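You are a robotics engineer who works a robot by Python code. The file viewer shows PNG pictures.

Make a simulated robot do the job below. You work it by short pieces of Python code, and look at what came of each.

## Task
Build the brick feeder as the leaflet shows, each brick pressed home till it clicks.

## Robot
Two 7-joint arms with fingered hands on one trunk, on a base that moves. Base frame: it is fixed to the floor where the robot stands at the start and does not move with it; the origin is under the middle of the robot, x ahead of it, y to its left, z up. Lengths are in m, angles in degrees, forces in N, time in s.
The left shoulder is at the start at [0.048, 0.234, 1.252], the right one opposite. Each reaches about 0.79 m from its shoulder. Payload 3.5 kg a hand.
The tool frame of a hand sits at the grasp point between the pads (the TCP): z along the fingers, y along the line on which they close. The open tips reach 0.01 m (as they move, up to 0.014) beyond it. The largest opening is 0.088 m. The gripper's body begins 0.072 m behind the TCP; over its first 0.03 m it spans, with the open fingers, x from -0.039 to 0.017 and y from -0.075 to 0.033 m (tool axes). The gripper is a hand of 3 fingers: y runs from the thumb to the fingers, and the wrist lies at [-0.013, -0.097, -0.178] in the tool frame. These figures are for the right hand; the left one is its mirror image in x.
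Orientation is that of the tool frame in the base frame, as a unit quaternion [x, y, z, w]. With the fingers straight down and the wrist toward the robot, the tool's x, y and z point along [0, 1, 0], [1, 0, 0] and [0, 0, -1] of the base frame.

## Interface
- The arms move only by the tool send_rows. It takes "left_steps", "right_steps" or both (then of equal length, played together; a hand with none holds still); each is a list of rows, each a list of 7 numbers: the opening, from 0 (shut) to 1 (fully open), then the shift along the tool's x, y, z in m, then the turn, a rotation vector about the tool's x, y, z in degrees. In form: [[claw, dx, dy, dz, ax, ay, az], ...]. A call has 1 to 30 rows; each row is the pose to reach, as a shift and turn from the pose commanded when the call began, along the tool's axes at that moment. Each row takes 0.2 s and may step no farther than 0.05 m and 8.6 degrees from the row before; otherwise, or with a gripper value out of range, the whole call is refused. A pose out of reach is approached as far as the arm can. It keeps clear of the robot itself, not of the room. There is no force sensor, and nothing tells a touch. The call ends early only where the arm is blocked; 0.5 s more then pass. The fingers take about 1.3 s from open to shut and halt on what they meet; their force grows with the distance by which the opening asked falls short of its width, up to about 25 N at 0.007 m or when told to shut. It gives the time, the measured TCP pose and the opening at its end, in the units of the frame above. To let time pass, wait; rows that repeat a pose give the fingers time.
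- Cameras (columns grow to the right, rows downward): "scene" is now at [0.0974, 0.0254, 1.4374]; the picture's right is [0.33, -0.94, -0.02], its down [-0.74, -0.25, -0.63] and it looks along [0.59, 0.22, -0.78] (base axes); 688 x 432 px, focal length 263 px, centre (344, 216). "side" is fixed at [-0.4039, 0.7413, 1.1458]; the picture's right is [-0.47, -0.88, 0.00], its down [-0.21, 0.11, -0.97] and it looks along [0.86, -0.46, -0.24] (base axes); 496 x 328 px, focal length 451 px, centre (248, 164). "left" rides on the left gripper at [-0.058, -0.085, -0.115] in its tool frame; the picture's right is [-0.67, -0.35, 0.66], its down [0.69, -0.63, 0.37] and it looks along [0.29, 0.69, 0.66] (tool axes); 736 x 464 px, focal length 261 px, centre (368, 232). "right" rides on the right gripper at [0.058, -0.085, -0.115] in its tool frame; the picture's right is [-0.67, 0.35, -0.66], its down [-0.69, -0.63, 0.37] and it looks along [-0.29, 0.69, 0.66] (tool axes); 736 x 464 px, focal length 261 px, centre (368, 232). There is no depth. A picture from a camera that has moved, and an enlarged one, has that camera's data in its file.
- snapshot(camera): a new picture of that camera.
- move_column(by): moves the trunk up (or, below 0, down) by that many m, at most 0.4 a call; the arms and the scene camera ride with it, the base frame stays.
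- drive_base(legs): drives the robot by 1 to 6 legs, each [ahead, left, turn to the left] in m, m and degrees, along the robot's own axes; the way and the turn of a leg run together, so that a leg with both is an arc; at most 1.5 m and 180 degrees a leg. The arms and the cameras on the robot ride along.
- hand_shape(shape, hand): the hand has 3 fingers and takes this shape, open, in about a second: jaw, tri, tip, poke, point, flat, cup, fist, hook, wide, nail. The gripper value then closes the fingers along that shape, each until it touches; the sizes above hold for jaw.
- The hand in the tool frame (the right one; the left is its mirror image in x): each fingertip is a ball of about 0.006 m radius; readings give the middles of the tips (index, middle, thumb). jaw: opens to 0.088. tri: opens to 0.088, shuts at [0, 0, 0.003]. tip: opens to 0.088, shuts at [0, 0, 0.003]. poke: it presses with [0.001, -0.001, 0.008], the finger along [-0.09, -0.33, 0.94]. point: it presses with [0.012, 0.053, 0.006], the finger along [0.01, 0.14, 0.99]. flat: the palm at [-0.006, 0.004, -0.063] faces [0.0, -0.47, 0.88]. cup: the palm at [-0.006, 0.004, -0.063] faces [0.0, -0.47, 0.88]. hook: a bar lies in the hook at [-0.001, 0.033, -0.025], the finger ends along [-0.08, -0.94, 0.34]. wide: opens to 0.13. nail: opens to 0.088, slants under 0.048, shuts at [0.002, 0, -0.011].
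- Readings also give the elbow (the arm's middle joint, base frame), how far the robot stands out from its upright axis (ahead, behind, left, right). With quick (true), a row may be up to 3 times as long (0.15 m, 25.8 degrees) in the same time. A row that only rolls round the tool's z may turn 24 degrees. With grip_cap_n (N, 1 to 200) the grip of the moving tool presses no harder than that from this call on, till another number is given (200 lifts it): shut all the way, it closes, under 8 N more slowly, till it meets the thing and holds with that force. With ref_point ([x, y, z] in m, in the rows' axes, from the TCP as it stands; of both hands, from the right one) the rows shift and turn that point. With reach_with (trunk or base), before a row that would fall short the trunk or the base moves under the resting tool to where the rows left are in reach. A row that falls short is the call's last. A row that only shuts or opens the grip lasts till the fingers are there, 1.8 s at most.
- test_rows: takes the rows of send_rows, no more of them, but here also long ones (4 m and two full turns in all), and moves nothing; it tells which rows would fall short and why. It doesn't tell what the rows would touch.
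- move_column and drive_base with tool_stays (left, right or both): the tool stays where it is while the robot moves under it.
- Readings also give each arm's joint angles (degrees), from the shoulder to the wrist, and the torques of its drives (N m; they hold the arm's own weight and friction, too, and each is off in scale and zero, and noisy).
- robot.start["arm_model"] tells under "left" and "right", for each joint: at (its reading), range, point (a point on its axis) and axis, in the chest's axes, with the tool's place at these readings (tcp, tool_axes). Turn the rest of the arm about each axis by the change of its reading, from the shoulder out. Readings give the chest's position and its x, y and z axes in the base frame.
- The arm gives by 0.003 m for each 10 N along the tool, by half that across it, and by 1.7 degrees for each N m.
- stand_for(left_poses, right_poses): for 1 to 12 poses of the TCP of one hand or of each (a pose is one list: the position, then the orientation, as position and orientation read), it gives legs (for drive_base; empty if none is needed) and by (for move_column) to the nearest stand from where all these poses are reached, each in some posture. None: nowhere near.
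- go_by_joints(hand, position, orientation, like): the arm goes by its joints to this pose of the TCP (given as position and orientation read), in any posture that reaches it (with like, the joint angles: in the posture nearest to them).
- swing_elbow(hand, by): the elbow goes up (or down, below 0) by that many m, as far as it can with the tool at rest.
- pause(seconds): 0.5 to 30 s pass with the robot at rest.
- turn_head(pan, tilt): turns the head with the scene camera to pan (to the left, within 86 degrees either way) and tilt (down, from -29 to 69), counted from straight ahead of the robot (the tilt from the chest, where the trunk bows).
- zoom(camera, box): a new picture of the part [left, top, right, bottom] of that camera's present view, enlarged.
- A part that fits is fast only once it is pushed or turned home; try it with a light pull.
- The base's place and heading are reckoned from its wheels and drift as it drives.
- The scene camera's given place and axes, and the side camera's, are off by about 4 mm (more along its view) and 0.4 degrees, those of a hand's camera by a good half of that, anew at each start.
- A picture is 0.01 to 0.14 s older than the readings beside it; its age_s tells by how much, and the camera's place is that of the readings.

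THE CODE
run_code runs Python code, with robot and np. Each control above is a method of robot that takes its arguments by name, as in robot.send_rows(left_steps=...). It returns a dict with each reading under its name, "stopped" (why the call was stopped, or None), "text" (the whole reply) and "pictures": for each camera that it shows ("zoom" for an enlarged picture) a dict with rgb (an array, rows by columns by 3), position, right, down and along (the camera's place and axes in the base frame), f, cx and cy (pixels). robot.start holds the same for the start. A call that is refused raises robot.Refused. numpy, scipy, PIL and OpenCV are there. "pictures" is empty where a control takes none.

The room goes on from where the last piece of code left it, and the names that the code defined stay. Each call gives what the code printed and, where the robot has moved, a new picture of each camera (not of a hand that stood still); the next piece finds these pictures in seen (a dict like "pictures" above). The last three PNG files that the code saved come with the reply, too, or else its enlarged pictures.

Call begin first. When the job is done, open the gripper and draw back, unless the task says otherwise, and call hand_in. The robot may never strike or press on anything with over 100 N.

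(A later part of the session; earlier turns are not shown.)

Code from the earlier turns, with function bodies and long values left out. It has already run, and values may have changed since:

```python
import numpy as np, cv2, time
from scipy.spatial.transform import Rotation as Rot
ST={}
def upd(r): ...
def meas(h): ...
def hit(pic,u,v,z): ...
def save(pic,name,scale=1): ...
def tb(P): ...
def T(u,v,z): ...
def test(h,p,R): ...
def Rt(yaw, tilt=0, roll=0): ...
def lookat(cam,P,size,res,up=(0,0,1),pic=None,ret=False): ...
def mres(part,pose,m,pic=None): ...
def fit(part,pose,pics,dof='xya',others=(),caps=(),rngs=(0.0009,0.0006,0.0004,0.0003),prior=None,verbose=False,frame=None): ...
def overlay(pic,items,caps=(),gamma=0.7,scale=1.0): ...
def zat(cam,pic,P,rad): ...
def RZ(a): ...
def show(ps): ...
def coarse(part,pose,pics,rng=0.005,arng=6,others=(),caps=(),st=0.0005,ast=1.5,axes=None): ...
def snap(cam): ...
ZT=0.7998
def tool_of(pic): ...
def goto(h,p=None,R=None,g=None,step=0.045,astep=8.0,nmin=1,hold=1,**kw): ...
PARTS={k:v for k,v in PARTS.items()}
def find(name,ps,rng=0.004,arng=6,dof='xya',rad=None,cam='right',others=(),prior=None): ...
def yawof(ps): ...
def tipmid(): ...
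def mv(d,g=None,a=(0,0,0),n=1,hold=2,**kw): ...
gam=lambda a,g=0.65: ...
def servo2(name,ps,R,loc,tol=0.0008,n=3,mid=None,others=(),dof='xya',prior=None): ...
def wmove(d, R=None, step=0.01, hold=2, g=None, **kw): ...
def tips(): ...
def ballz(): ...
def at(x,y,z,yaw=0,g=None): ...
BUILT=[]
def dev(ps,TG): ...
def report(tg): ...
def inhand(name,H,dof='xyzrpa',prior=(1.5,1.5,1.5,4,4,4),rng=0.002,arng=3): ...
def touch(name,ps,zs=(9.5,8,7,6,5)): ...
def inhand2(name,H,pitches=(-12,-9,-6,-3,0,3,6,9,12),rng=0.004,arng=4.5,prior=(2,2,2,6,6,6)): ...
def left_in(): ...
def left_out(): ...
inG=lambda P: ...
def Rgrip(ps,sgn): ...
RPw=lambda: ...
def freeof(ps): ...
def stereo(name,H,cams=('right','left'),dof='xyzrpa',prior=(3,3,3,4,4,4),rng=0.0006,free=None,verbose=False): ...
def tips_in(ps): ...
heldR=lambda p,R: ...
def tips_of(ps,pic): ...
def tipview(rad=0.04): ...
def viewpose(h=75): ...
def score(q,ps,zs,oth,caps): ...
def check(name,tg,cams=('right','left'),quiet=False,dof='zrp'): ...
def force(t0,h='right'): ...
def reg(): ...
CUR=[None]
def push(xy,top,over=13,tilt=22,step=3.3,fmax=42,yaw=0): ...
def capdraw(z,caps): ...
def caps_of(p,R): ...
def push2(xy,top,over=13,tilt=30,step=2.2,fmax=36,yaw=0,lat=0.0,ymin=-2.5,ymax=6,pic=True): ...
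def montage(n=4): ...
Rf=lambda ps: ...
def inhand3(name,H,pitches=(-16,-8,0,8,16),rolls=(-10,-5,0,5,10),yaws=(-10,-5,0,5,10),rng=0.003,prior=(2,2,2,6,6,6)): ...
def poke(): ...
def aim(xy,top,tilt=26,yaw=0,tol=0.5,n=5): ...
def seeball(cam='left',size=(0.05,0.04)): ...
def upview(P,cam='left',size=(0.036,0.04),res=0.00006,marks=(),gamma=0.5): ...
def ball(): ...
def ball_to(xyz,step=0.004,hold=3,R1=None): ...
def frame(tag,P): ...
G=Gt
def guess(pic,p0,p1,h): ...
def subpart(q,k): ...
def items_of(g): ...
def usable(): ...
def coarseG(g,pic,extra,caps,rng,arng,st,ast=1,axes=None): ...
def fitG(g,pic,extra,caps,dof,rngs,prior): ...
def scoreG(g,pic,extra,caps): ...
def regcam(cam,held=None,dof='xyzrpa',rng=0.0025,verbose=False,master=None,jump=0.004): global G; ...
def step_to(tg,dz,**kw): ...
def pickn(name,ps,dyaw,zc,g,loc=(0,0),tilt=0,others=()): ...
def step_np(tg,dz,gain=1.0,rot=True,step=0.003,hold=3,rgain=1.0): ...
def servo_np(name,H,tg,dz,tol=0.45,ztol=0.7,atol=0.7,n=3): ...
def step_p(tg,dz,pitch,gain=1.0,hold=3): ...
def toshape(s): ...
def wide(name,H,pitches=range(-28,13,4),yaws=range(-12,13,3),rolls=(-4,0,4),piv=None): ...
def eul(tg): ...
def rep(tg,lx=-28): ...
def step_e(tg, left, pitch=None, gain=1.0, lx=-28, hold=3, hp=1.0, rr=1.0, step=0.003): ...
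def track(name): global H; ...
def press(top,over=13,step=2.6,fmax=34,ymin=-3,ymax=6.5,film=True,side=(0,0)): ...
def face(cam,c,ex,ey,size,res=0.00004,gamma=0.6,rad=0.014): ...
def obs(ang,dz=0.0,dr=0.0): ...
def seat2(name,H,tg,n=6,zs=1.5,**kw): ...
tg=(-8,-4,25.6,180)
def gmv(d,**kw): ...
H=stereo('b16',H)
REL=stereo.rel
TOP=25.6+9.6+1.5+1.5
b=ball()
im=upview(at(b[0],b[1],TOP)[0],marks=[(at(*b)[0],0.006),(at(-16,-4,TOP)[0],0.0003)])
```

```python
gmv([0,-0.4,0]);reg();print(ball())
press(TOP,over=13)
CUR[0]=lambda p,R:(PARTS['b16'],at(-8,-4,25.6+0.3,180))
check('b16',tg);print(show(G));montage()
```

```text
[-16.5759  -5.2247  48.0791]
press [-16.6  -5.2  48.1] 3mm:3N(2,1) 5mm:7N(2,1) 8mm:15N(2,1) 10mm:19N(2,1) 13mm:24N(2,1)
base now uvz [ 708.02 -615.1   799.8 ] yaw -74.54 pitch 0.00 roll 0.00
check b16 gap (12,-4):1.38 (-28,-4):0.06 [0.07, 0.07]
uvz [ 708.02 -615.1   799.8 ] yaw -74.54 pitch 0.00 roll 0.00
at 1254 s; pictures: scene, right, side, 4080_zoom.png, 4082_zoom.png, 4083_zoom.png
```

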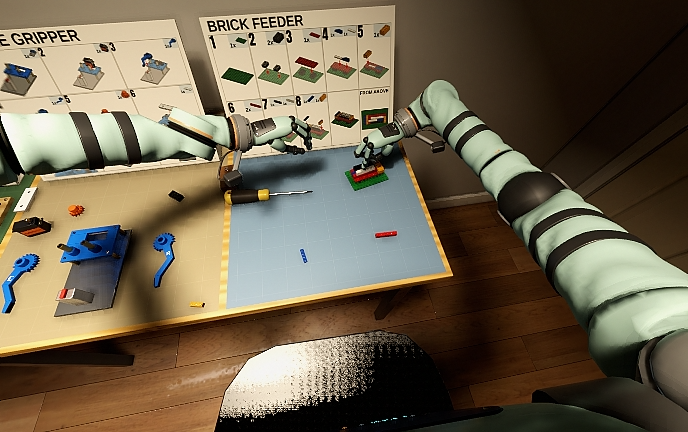

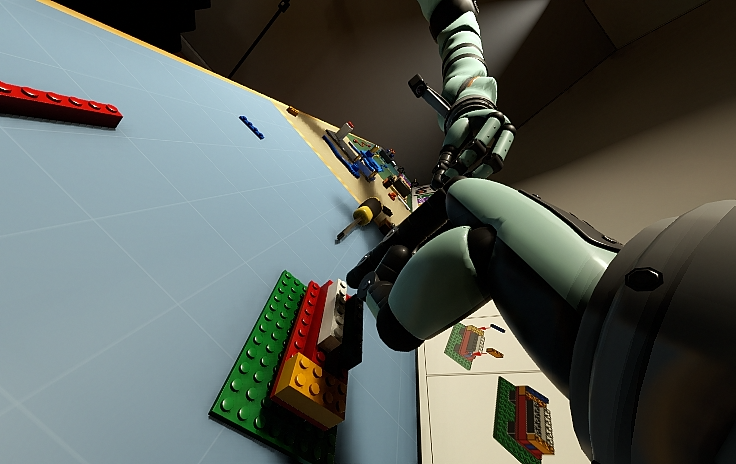

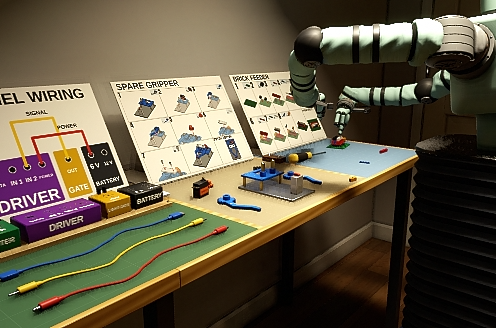

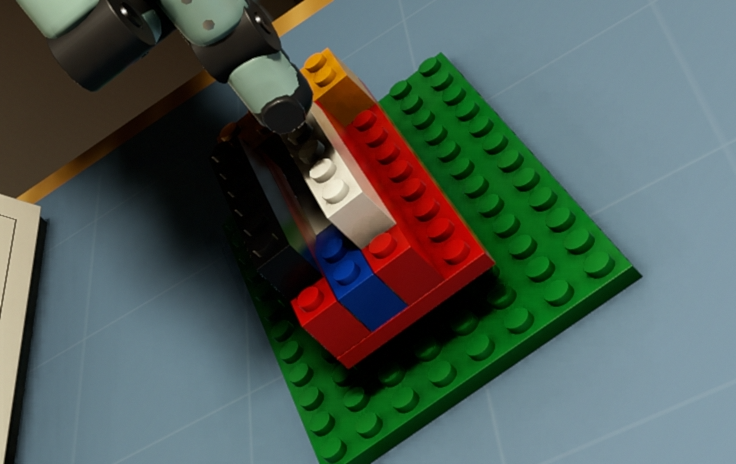

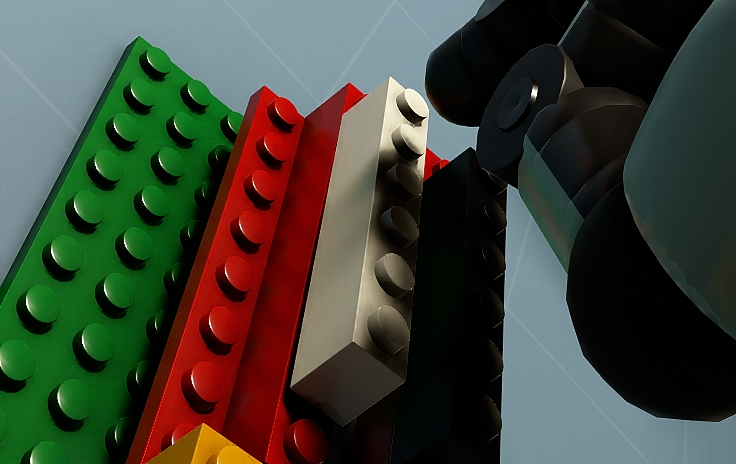

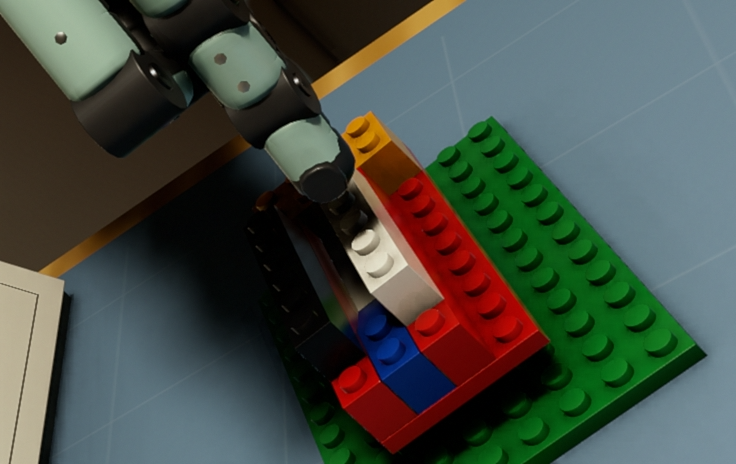

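```python
print(dev(stereo.ps,at(*tg)))
REL=(G[1].inv().apply(stereo.ps[0]-G[0]),G[1].inv()*stereo.ps[1])
CUR[0]=lambda p,R:(PARTS['b16'],(G[0]+G[1].apply(REL[0]),G[1]*REL[1]))
TOP=25.6+9.6+1.2+1.5
aim((8,-4.3),TOP,yaw=84)
b=ball();im=upview(at(b[0],b[1],TOP)[0],marks=[(at(*b)[0],0.006),(at(8,-4,TOP)[0],0.0003)]);save(im,'up.png')
press(TOP,over=14)
CUR[0]=lambda p,R:(PARTS['b16'],at(-8,-4,25.6+0.1,180))
check('b16',tg);print(show(G));print(dev(stereo.ps,at(*tg)))
```

```text
(array([0.    , 0.    , 0.7212]), array([ 0.3166, -1.9014, -0.0046]))
base now uvz [ 709.63 -615.97  799.8 ] yaw -74.64 pitch 0.00 roll 0.00
base now uvz [ 707.83 -616.53  799.8 ] yaw -74.68 pitch 0.00 roll 0.00
aim [ 7.4 -3.9 46. ]
press [ 7.4 -3.9 46. ] 3mm:5N(2,0) 5mm:9N(2,-0) 8mm:12N(2,2) 10mm:19N(2,2) 13mm:21N(2,2) 14mm:26N(2,2)
base now uvz [ 708.75 -619.26  799.8 ] yaw -74.55 pitch 0.00 roll 0.00
check b16 gap (12,-4):-0.05 (-28,-4):-0.08 [0.1, 0.09]
uvz [ 708.75 -619.26  799.8 ] yaw -74.55 pitch 0.00 roll 0.00
(array([ 0.    ,  0.    , -0.0668]), array([ 0.2098, -0.0355, -0.0031]))
at 1267 s; pictures: scene, right, side, up.png
```

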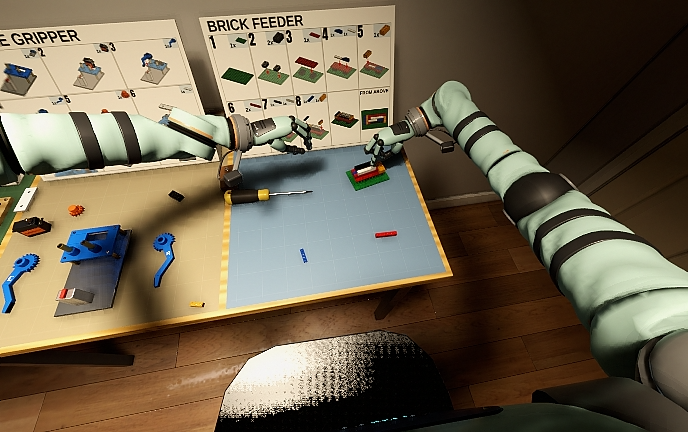

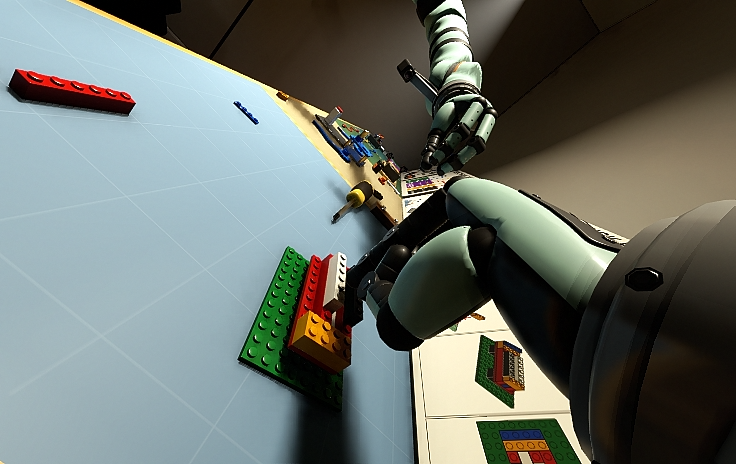

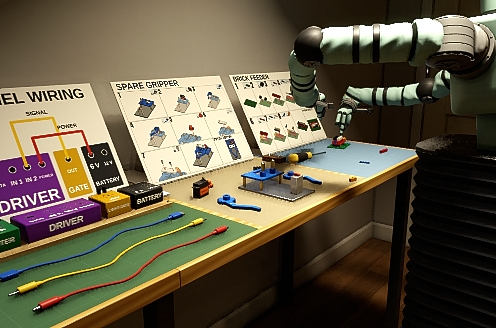

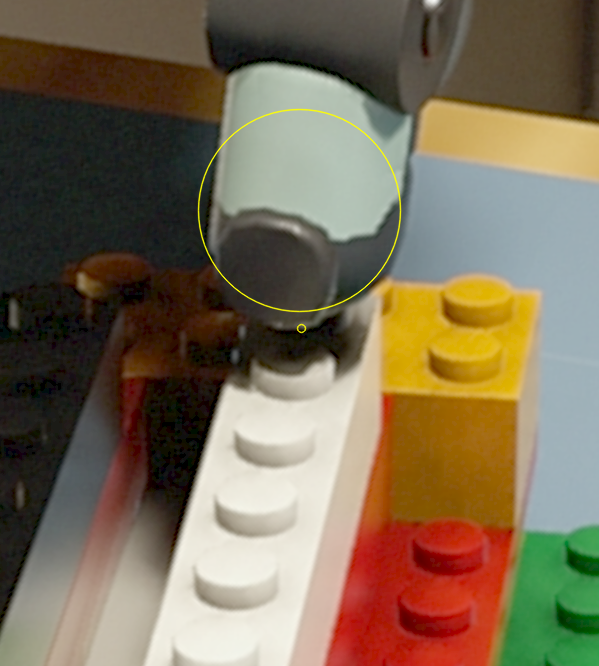

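```python
BUILT.append(('b16',-8,-4,25.6,180));CUR[0]=None
print(BUILT)
wmove([0,0,50],step=0.02)
print({k:(round(v.a,4),round(v.b,4),round(v.h,4)) for k,v in PARTS.items()})
r=robot.zoom(camera='scene',box=[280,80,400,155]);save(r['pictures']['zoom']['rgb'],'leaf.png')
```

```text
[('k23', 24, 4, 3.2, 90), ('k23', -24, 4, 3.2, 90), ('red', 0, 0, 12.8, 0), ('tile', 8, 4, 16.0, 180), ('slope', -24, 4, 16.0, 180), ('o24', 32, 0, 16.0, 90), ('r18', -8, 12, 16.0, 0), ('r18', -8, -4, 16.0, 0), ('b16', -8, 12, 25.6, 180), ('b16', -8, -4, 25.6, 180)]
{'green': (0.0479, 0.0319, 0.0032), 'k23': (0.0119, 0.0079, 0.0096), 'red': (0.0399, 0.0159, 0.0032), 'tile': (0.0159, 0.0039, 0.0032), 'slope': (0.0159, 0.0039, 0.0096), 'o24': (0.0159, 0.0079, 0.0096), 'r18': (0.0319, 0.0039, 0.0096), 'b16': (0.0239, 0.0039, 0.0096), 'b14': (0.0159, 0.0039, 0.0032), 'o13': (0.0119, 0.0039, 0.0096), 'k23b': (0.0119, 0.0079, 0.0096)}
at 1268 s; pictures: scene, right, side, leaf.png
```

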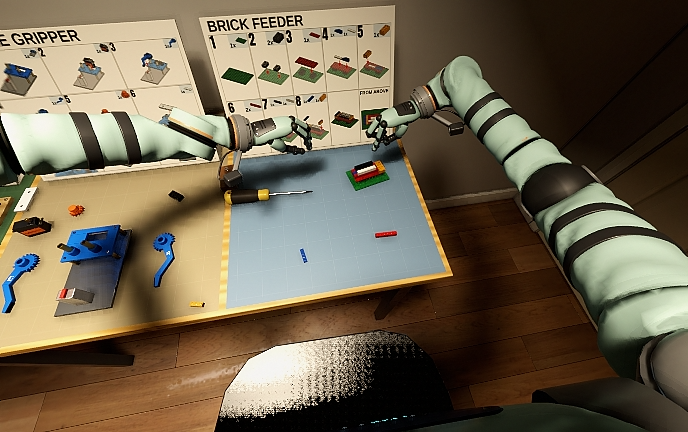

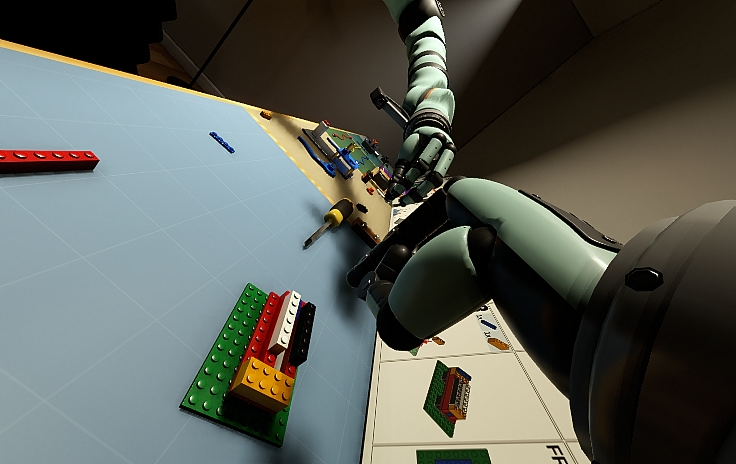

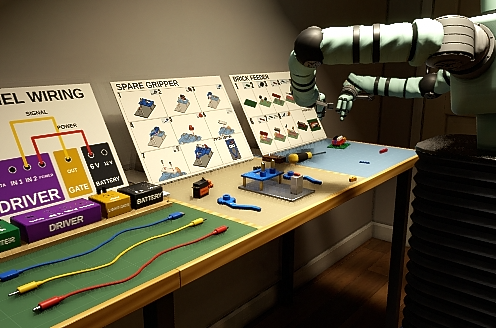

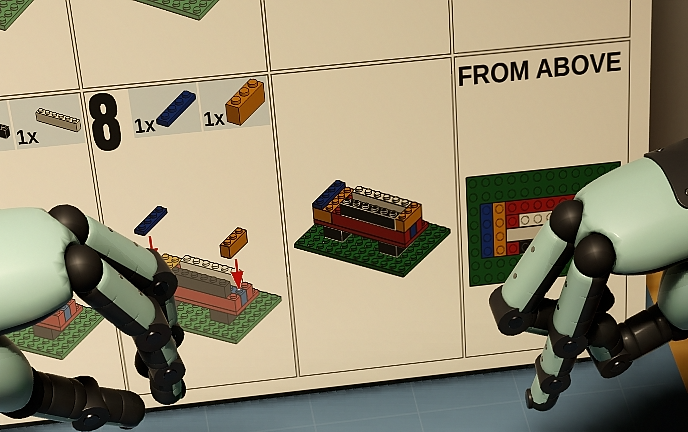

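```python
import linecache
ks=[k for k in linecache.cache.keys() if not k.startswith('/')]
print(len(ks),ks[:3],ks[-3:])
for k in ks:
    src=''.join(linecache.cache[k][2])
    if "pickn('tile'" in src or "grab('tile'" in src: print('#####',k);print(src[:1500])
```

```text
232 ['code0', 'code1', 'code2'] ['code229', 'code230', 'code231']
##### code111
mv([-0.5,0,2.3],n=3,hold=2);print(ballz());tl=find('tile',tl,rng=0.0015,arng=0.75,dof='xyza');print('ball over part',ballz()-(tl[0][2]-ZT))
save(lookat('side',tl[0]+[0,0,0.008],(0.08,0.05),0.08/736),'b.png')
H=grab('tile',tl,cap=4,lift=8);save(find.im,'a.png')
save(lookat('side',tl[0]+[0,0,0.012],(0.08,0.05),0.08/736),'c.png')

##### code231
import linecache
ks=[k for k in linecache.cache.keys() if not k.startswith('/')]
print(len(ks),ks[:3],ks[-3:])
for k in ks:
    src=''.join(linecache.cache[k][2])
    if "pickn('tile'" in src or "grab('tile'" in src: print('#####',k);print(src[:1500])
at 1268 s; pictures: none, as the robot has not moved
```

```python
print(show(meas('left')),show(meas('right')))
goto('right',T(0.64,-0.64,0.92),Rt(60,10),step=0.03,astep=6,hold=0)
goto('right',T(0.58,-0.57,0.91),Rt(12),step=0.03,astep=6,hold=1)
toshape('nail');mv([0,0,0],g=0.48,hold=2);tips()
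sc=snap('scene');c=hit(sc,304,255,ZT+0.003);print(tb(c))
print(test('right',c+[0,0,0.005],Rt(11)))
print(ST['right_joint angles'],tb(ST['right_elbow']))
```

```text
uvz [ 698.99 -468.91  929.7 ] yaw 19.21 pitch -0.03 roll 147.11 uvz [ 707.93 -626.38  901.2 ] yaw -170.61 pitch 0.01 roll 153.95
1275.7 0.0426 [[0.001, 0.0264, -0.0125], [-0.0083, -0.0032, -0.0393], [0.0014, -0.0287, -0.0111]]
[ 0.511  -0.441   0.8028]
every row is in reach
right fingertips at the last pose, as now bent (base frame): [[0.66, -0.199, 0.819], [0.64, -0.223, 0.847], [0.614, -0.229, 0.819]]
[53.7, 45.4, -50.6, 130.5, 70.8, -113.7, 103.4] [ 0.4345 -0.8786  1.016 ]
at 1276 s; pictures: scene, right, side
```

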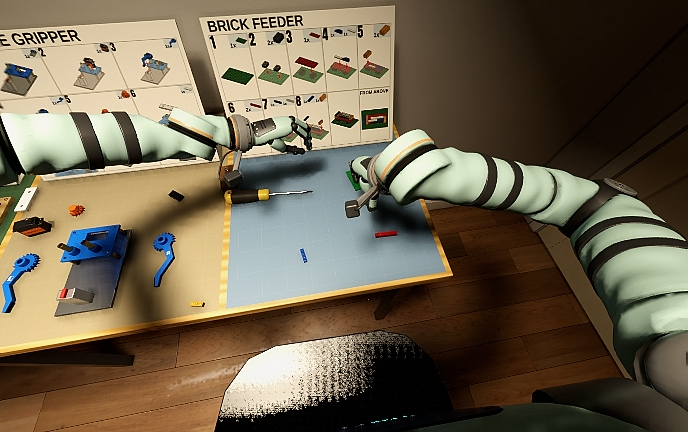

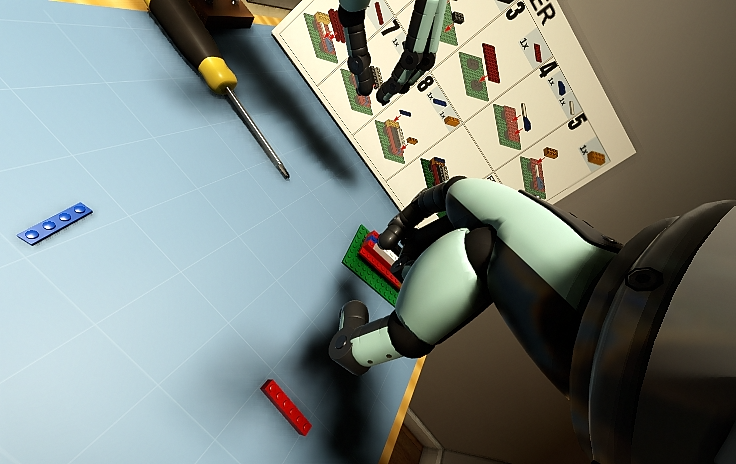

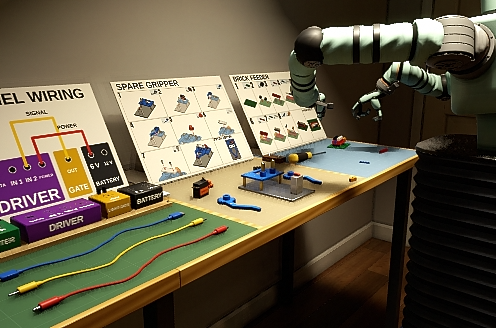

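```python
rp=snap('right');c=hit(rp,55,224,ZT+0.0035);print(tb(c))
bl=find('b14',(np.r_[c[:2],ZT],RZ(11)),rng=0.005,arng=9)
Rf=lambda ps:Rt(yawof(ps))
goto('right',bl[0]+[0,0,0.07],Rf(bl),0.48,step=0.03,hold=1)
print(ST['right_joint angles'],tb(ST['right_elbow']))
goto('right',bl[0]+[0,0,0.018],Rf(bl),0.48,hold=3,step=0.015)
bl=find('b14',bl,rng=0.006,arng=3);save(find.im,'a.png');tips();print(ST['right_joint angles'],tb(ST['right_elbow']))
```

```text
[ 0.5092 -0.4451  0.8033]
fit [-0.22  0.14  0.    0.    0.    0.79] [(235, 275, 0.085)] sd [0.04 0.04 0.18]
b14 uvz [ 510.71 -444.18  799.8 ] yaw 13.29 pitch 0.00 roll 0.00
[56.7, 19.6, -66.3, 123.3, 67.2, -133.0, 126.2] [ 0.4503 -0.7518  0.9659]
fit [-0.01  0.1   0.    0.    0.   -0.17] [(272, 276, 0.085)] sd [0.05 0.04 0.19]
b14 uvz [ 510.75 -443.    799.8 ] yaw 13.11 pitch 0.00 roll 0.00
1279.0 0.0427 [[0.001, 0.0264, -0.0125], [-0.0083, -0.0032, -0.0393], [0.0009, -0.0282, -0.0118]]
[53.5, 21.2, -72.4, 118.8, 53.8, -119.9, 119.9] [ 0.439  -0.7621  0.9556]
at 1279 s; pictures: scene, right, side, a.png
```

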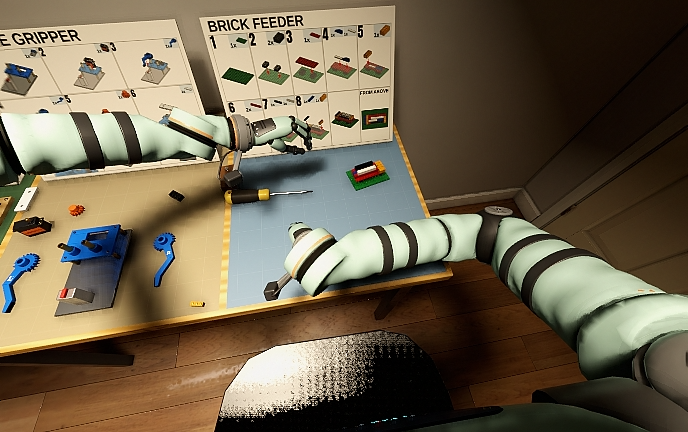

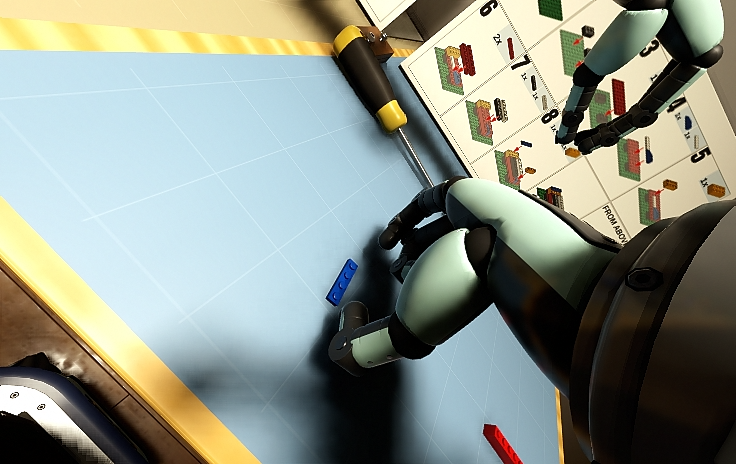

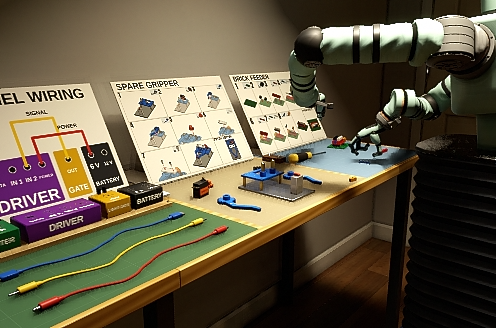

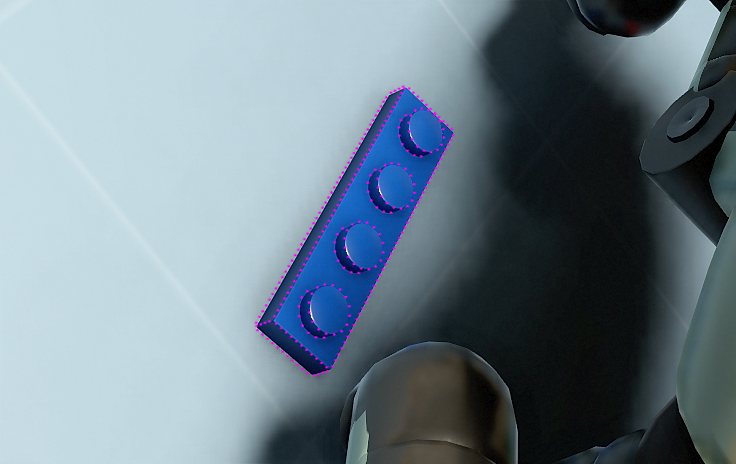

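```python
bl=servo2('b14',bl,Rf,[0,0,0.016],n=1,tol=0.0006)
bl=servo2('b14',bl,Rf,[0,0,0.0100],n=2,tol=0.0007)
print(ballz());save(find.im,'a.png');tips();print(ST['right_joint torques'])
save(gam(lookat('side',bl[0]+[0,0,0.008],(0.09,0.05),0.09/736),0.7),'b.png')
```

```text
fit [0.2  0.21 0.   0.   0.   0.78] [(271, 276, 0.081)] sd [0.05 0.04 0.19]
b14 uvz [ 510.75 -443.    799.8 ] yaw 13.15 pitch 0.00 roll 0.00
to go [ 0.8   1.   13.31] [-0.07  0.23  0.05]
fit [0.13 0.03 0.   0.   0.   0.07] [(253, 257, 0.069)] sd [0.06 0.05 0.2 ]
b14 uvz [ 509.83 -444.    799.8 ] yaw 13.21 pitch 0.00 roll 0.00
to go [-1.04 -0.24  1.45] [ 0.52 -0.12 -0.05]
fit [0.2 0.2 0.  0.  0.  0. ] [(254, 257, 0.071)] sd [0.06 0.04 0.2 ]
b14 uvz [ 509.84 -443.99  799.8 ] yaw 13.21 pitch 0.00 roll 0.00
to go [-1.06 -0.29  7.45] [ 0.52 -0.12 -0.05]
fit [0.47 0.1  0.   0.   0.   0.05] [(253, 260, 0.085)] sd [0.09 0.07 0.22]
b14 uvz [ 510.05 -443.11  799.8 ] yaw 13.26 pitch 0.00 roll 0.00
to go [-0.48 -1.44 -0.77] [-0.   -0.16  0.01]
fit [-0.14 -0.43  0.    0.    0.    0.03] [(266, 270, 0.073)] sd [0.07 0.05 0.21]
b14 uvz [ 510.16 -442.76  799.8 ] yaw 13.29 pitch 0.00 roll 0.00
to go [0.29 0.51 0.43] [-0.29  0.26 -0.01]
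0.010429197175774396
1281.7 0.0427 [[0.001, 0.0264, -0.0125], [-0.0083, -0.0032, -0.0393], [0.0009, -0.0282, -0.0118]]
[9.71, -0.72, 4.52, 2.73, -0.42, -0.07, 0.04]
at 1282 s; pictures: scene, right, side, a.png, b.png
```

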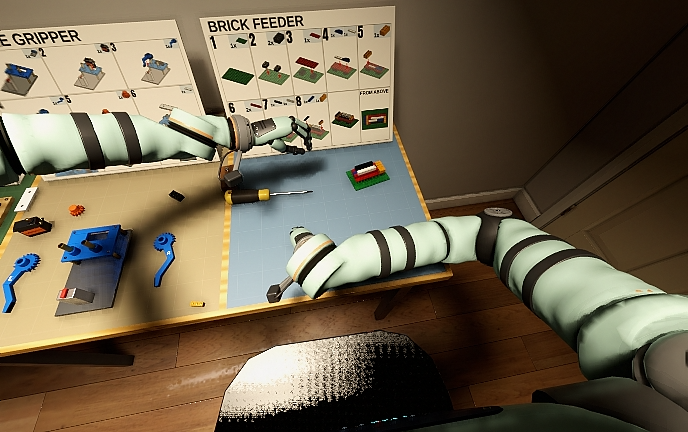

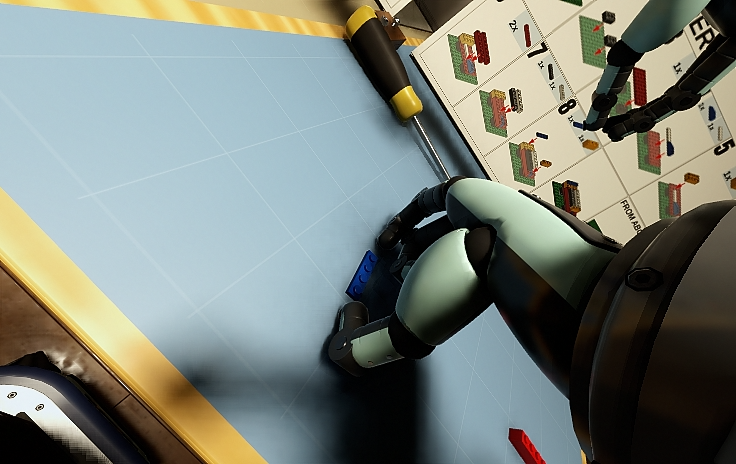

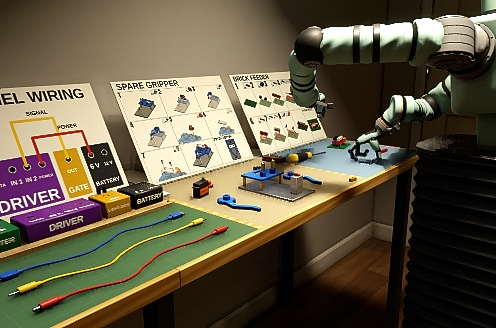

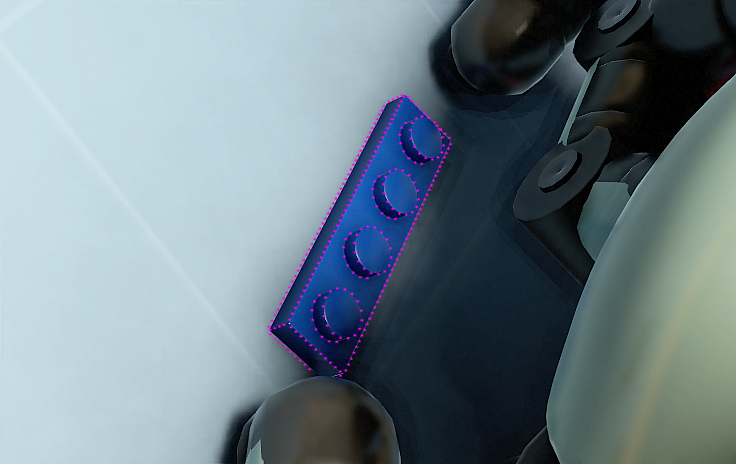

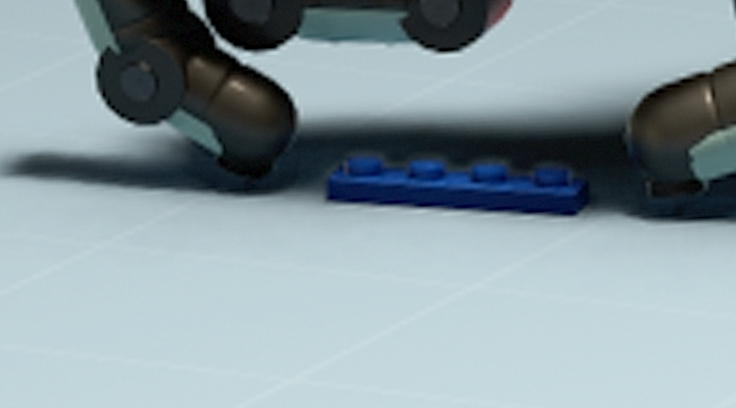

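```python
mv([0,0,-5],n=2,hold=2);ims=[]
for g in (0.36,0.30):
    mv([0,0,0],g=g,hold=2);tips();p,R=tool_of(snap('right'));c=p+R.apply(tipmid())
    ims.append(gam(lookat('side',c+[0,0,-0.004],(0.066,0.03),0.066/900),0.6))
mv([0,0,0],g=0.48,hold=2)
save(np.vstack(ims),'a.png')
```

```text
1283.9 0.0328 [[0.0011, 0.0215, -0.0105], [-0.0083, -0.0032, -0.0393], [0.0015, -0.0231, -0.0114]]
1285.2 0.0263 [[0.0013, 0.0192, -0.0103], [-0.0079, -0.0036, -0.0394], [0.0009, -0.0206, -0.0118]]
at 1286 s; pictures: scene, right, side, a.png
```

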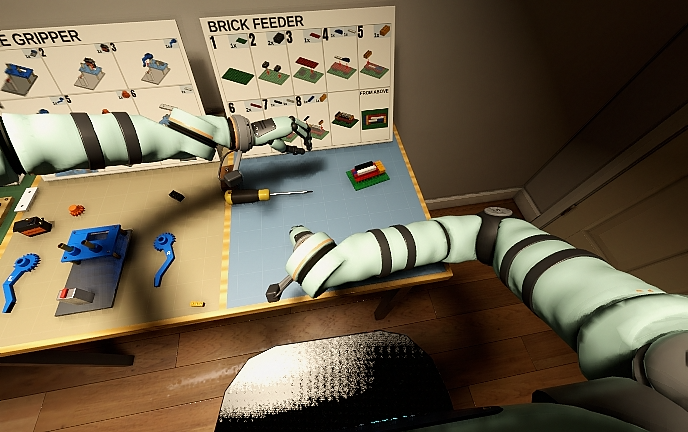

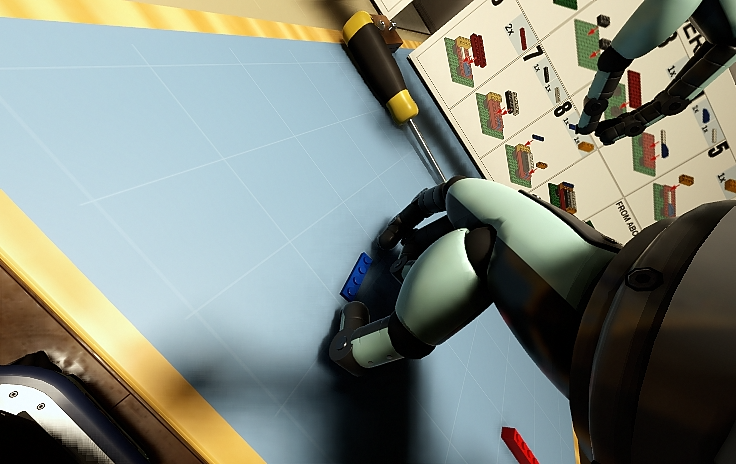

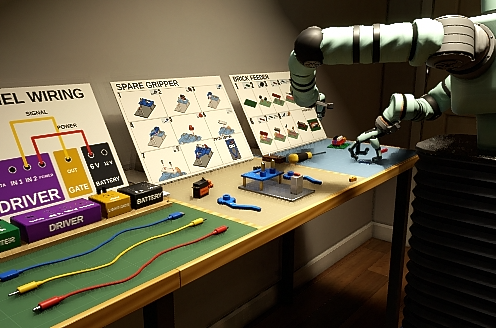

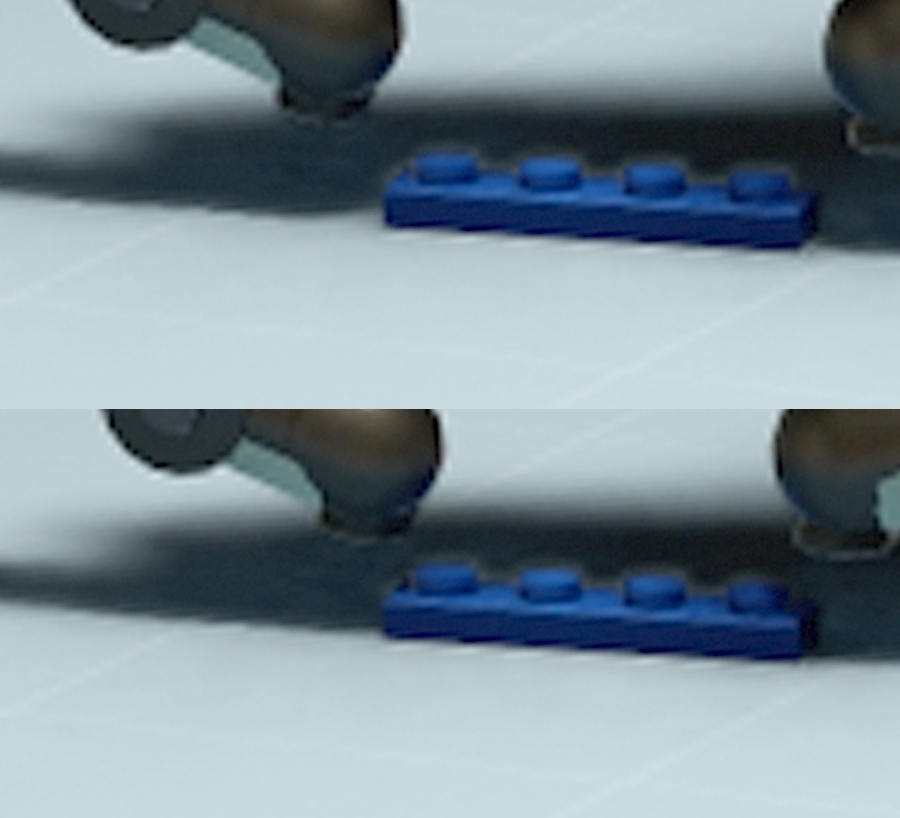

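```python
mv([0,0,0],g=0.43,hold=1);tips()
bl=servo2('b14',bl,Rf,[0,0,0.0115],n=1,tol=0.0006,mid=(0.0012,-0.0008,-0.011))
bl=servo2('b14',bl,Rf,[0,0,0.0080],n=2,tol=0.0006,mid=(0.0012,-0.0008,-0.011))
b2=find('b14',bl,rng=0.0015,arng=0.75,dof='xyza');print('ballz',ballz(),'over part',ballz()-(b2[0][2]-ZT));tips();print(ST['right_joint torques'])
save(find.im,'a.png');save(gam(lookat('side',bl[0]+[0,0,0.006],(0.066,0.036),0.066/900),0.6),'b.png')
```

```text
1287.2 0.0375 [[0.001, 0.0237, -0.0105], [-0.0065, -0.0024, -0.039], [0.0013, -0.0241, -0.0121]]
fit [0.29 0.06 0.   0.   0.   0.69] [(236, 243, 0.103)] sd [0.08 0.06 0.22]
b14 uvz [ 510.45 -442.27  799.8 ] yaw 13.23 pitch 0.00 roll 0.00
to go [0.29 0.43 2.69] [-0.25  0.23 -0.02]
fit [-0.17 -0.42  0.    0.    0.    0.11] [(226, 248, 0.135)] sd [0.08 0.06 0.23]
b14 uvz [ 509.62 -442.28  799.8 ] yaw 13.34 pitch 0.00 roll 0.00
to go [ 0.49 -1.67 -0.79] [-0.11 -0.26 -0.05]
fit [-0.49 -0.49  0.    0.    0.   -0.01] [(230, 248, 0.132)] sd [0.08 0.06 0.23]
b14 uvz [ 509.63 -442.28  799.8 ] yaw 13.33 pitch 0.00 roll 0.00
to go [ 0.47 -1.65  2.71] [-0.11 -0.26 -0.04]
fit [0.91 0.32 0.   0.   0.   0.59] [(248, 257, 0.059)] sd [0.07 0.05 0.22]
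b14 uvz [ 511.76 -443.44  799.8 ] yaw 13.17 pitch 0.00 roll 0.00
to go [-1.62  2.09  1.75] [ 0.3  -0.04  0.08]
fit [-0.2  -0.17  0.    0.    0.    0.14] [(248, 255, 0.109)] sd [0.09 0.07 0.21]
b14 uvz [ 509.69 -442.68  799.8 ] yaw 13.31 pitch 0.00 roll 0.00
to go [ 0.69 -0.83 -1.16] [-0.53  0.28 -0.04]
fit [ 1.5   0.26 -1.35  0.    0.   -0.05] [(250, 258, 0.051)] sd [0.46 0.06 0.47 0.2 ]
b14 uvz [ 511.04 -443.06  798.45] yaw 13.26 pitch 0.00 roll 0.00
ballz 0.007387396563894533 over part 0.008736699161953632
1289.2 0.0376 [[0.0009, 0.0247, -0.0109], [-0.0065, -0.0024, -0.039], [0.0002, -0.0252, -0.0122]]
[9.99, -0.76, 4.67, 2.76, -0.36, -0.18, 0.05]
at 1289 s; pictures: scene, right, side, a.png, b.png
```

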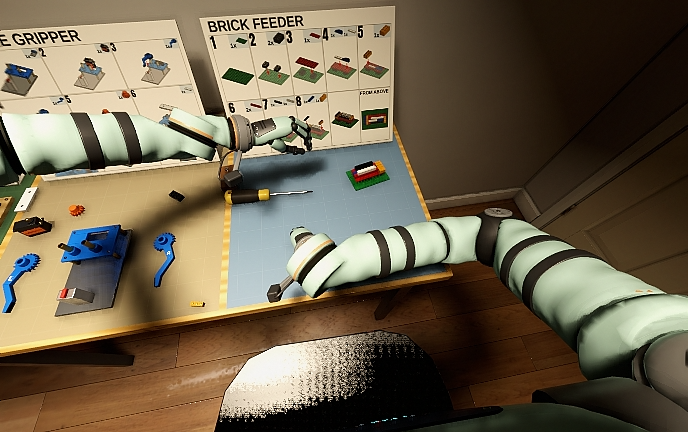

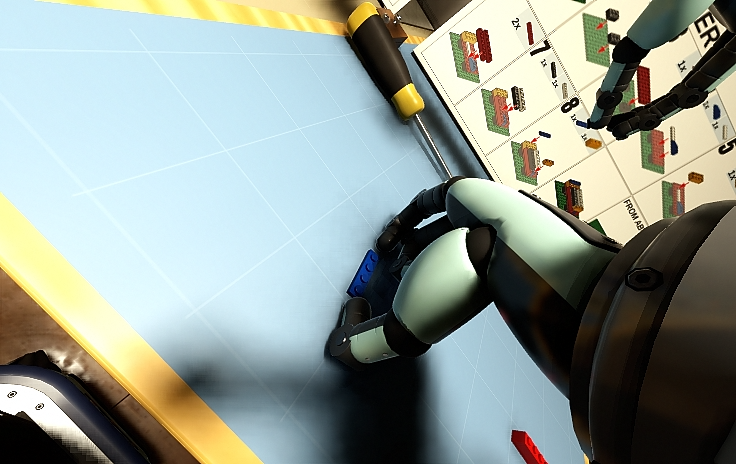

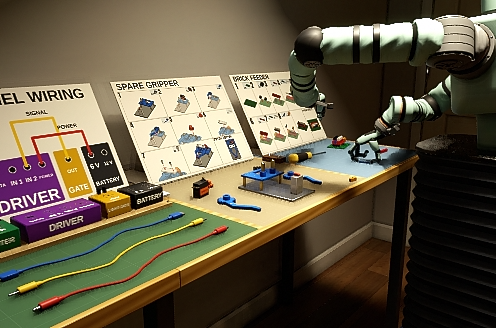

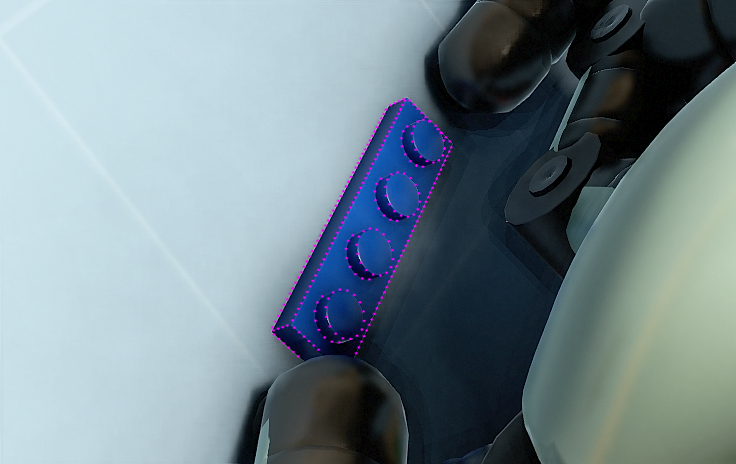

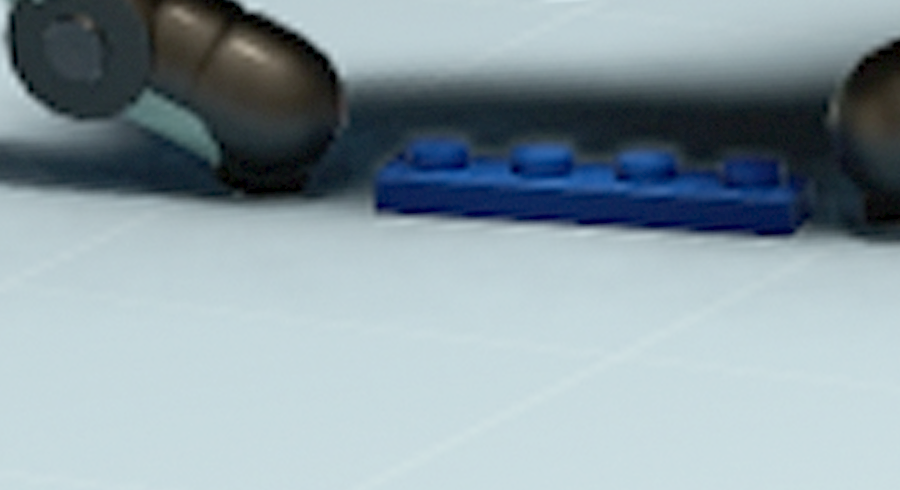

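```python
mv([0,0,-0.4],hold=1)
mv([0,0,0],g=0.0,hold=1,grip_cap_n=3);tips()
b2=find('b14',b2,rng=0.002,arng=3,dof='xyza',prior=(2,2,0.5,4))
i1=gam(lookat('side',bl[0]+[0,0,0.006],(0.066,0.03),0.066/900),0.6)
p,Rr=tool_of(find.z);H=(Rr.inv().apply(b2[0]-p),Rr.inv()*b2[1]);print(H[0]*1000)
wmove([0,0,6],step=0.003);tips()
H=inhand('b14',H,prior=(.7,.7,.7,4,4,4));save(find.im,'a.png')
i2=gam(lookat('side',bl[0]+[0,0,0.010],(0.066,0.03),0.066/900),0.6)
save(np.vstack([i1,i2]),'b.png')
```

```text
1291.0 0.0275 [[0.0019, 0.0177, -0.0107], [-0.0072, -0.0022, -0.0437], [0.0007, -0.0224, -0.0128]]
fit [ 0.01 -0.34 -0.09  0.    0.    0.75] [(205, 211, 0.051)] sd [0.31 0.09 0.3  0.23]
b14 uvz [ 511.05 -443.32  798.36] yaw 14.02 pitch 0.00 roll 0.00
[ 0.7867 -0.4569 -2.3223]
1292.1 0.0266 [[0.0008, 0.0186, -0.0103], [-0.0066, -0.0031, -0.0434], [0.0002, -0.0199, -0.011]]
in hand [ 2.01 -0.45 -1.7 ] by tips [ 2.14 -0.65 -1.95] grip height 8.7 uvz [ 511.41 -443.39  805.06] yaw 12.91 pitch 0.19 roll -3.83
at 1292 s; pictures: scene, right, side, a.png, b.png
```

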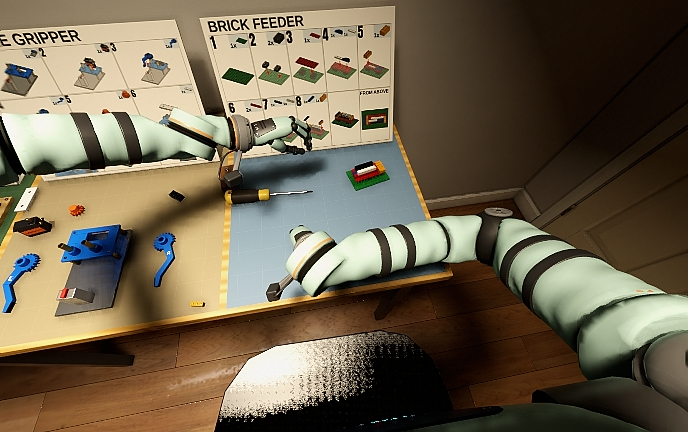

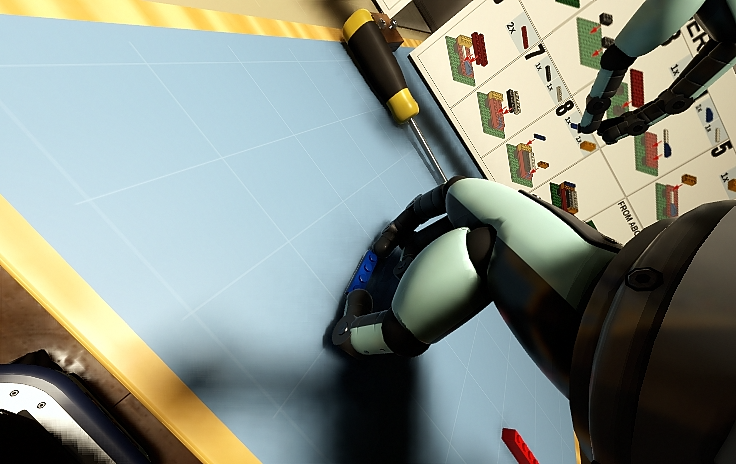

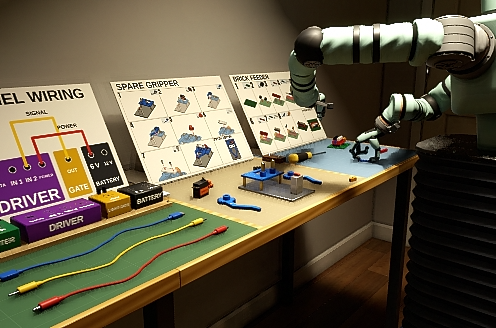

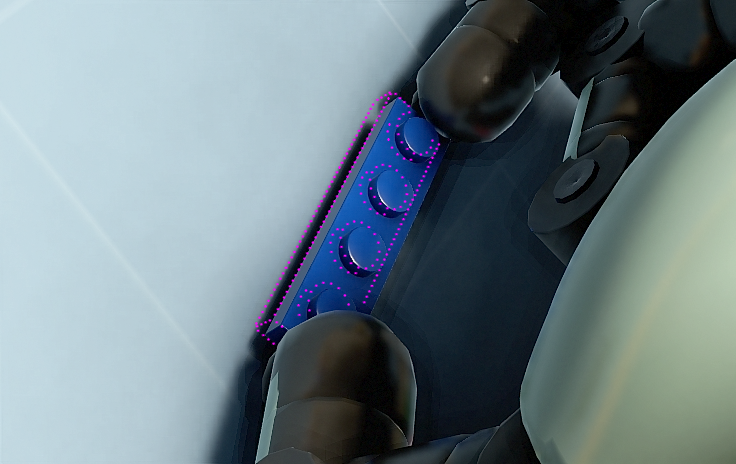

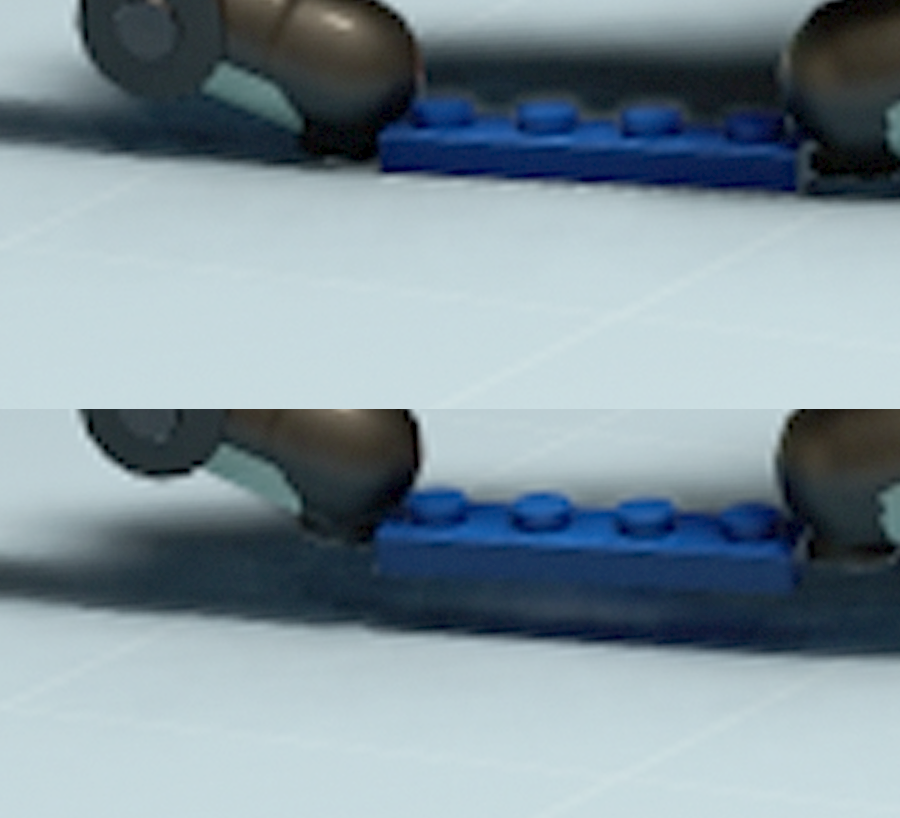

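```python
def inroll(name,H,rolls=(-20,-15,-10,-5,0,5,10,15,20),yaws=(-2,0,2),prior=(1,1,1,6,6,6)):
    q=PARTS[name];pic=snap('right');p,R=tool_of(pic);ps=(p+R.apply(H[0]),R*H[1])
    z=zat('right',pic,ps[0]+ps[1].apply([0,0,q.h/2]),np.hypot(q.a,q.b)+0.008);p,R=tool_of(z);caps=caps_of(p,R);res=[]
    for a in rolls:
        for c in yaws:
            Rr=H[1]*Rot.from_euler('xz',[a,c],degrees=True);top=H[0]+H[1].apply([0,0,q.h]);ps=(p+R.apply(top-Rr.apply([0,0,q.h])),R*Rr)
            g=coarse(q,ps,[z],rng=0.0016,arng=0,caps=caps,st=0.0004,axes=[R.apply([1,0,0]),R.apply([0,1,0])]);res.append((coarse.score,(a,c),g))
    res.sort(key=lambda t:-t[0]);print([(round(r[0],3),r[1]) for r in res[:5]]);best=(-1,None)
    for s,_,g in res[:4]:
        g=fit(q,g,[z],'xyzrpa',caps=caps,prior=prior,rngs=(0.0006,0.0004,0.0003));s=score(q,g,[z],[],caps)
        if s>best[0]: best=(s,g,round(float(np.median(abs(mres(q,g,fit.ms[0])))/fit.ms[0]['k']),2))
    g=best[1];find.z=z;find.caps=caps;find.im=overlay(z,[(q,g)],caps);inhand.ps=g
    H=(R.inv().apply(g[0]-p),R.inv()*g[1]);print('in hand',np.round(H[0]*1000,2),show(g),best[2]);return H
H0=(np.array([0.0008,-0.0005,-0.002]),Rr.inv()*b2[1])
H=inroll('b14',H0);i0=find.im
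upd(robot.pause(seconds=3));tips()
H=inroll('b14',H,rolls=(-5,0,5),yaws=(0,));save(np.hstack([i0,find.im]),'a.png')
save(gam(lookat('side',bl[0]+[0,0,0.010],(0.066,0.03),0.066/900),0.6),'b.png')
```

```text
[(np.float64(0.138), (-10, 0)), (np.float64(0.138), (0, -2)), (np.float64(0.138), (-5, 0)), (np.float64(0.136), (0, 0)), (np.float64(0.133), (-5, -2))]
in hand [ 2.05 -0.7  -2.02] uvz [ 511.16 -443.39  805.39] yaw 12.91 pitch 0.35 roll -5.31 0.06
1295.1 0.0266 [[0.0008, 0.0186, -0.0103], [-0.0066, -0.0031, -0.0434], [0.0002, -0.0199, -0.011]]
[(np.float64(0.138), (5, 0)), (np.float64(0.137), (-5, 0)), (np.float64(0.136), (0, 0))]
in hand [ 2.09 -0.74 -2.1 ] uvz [ 511.16 -443.4   805.42] yaw 12.95 pitch 0.34 roll -5.27 0.06
at 1295 s; pictures: scene, side, a.png, b.png
```

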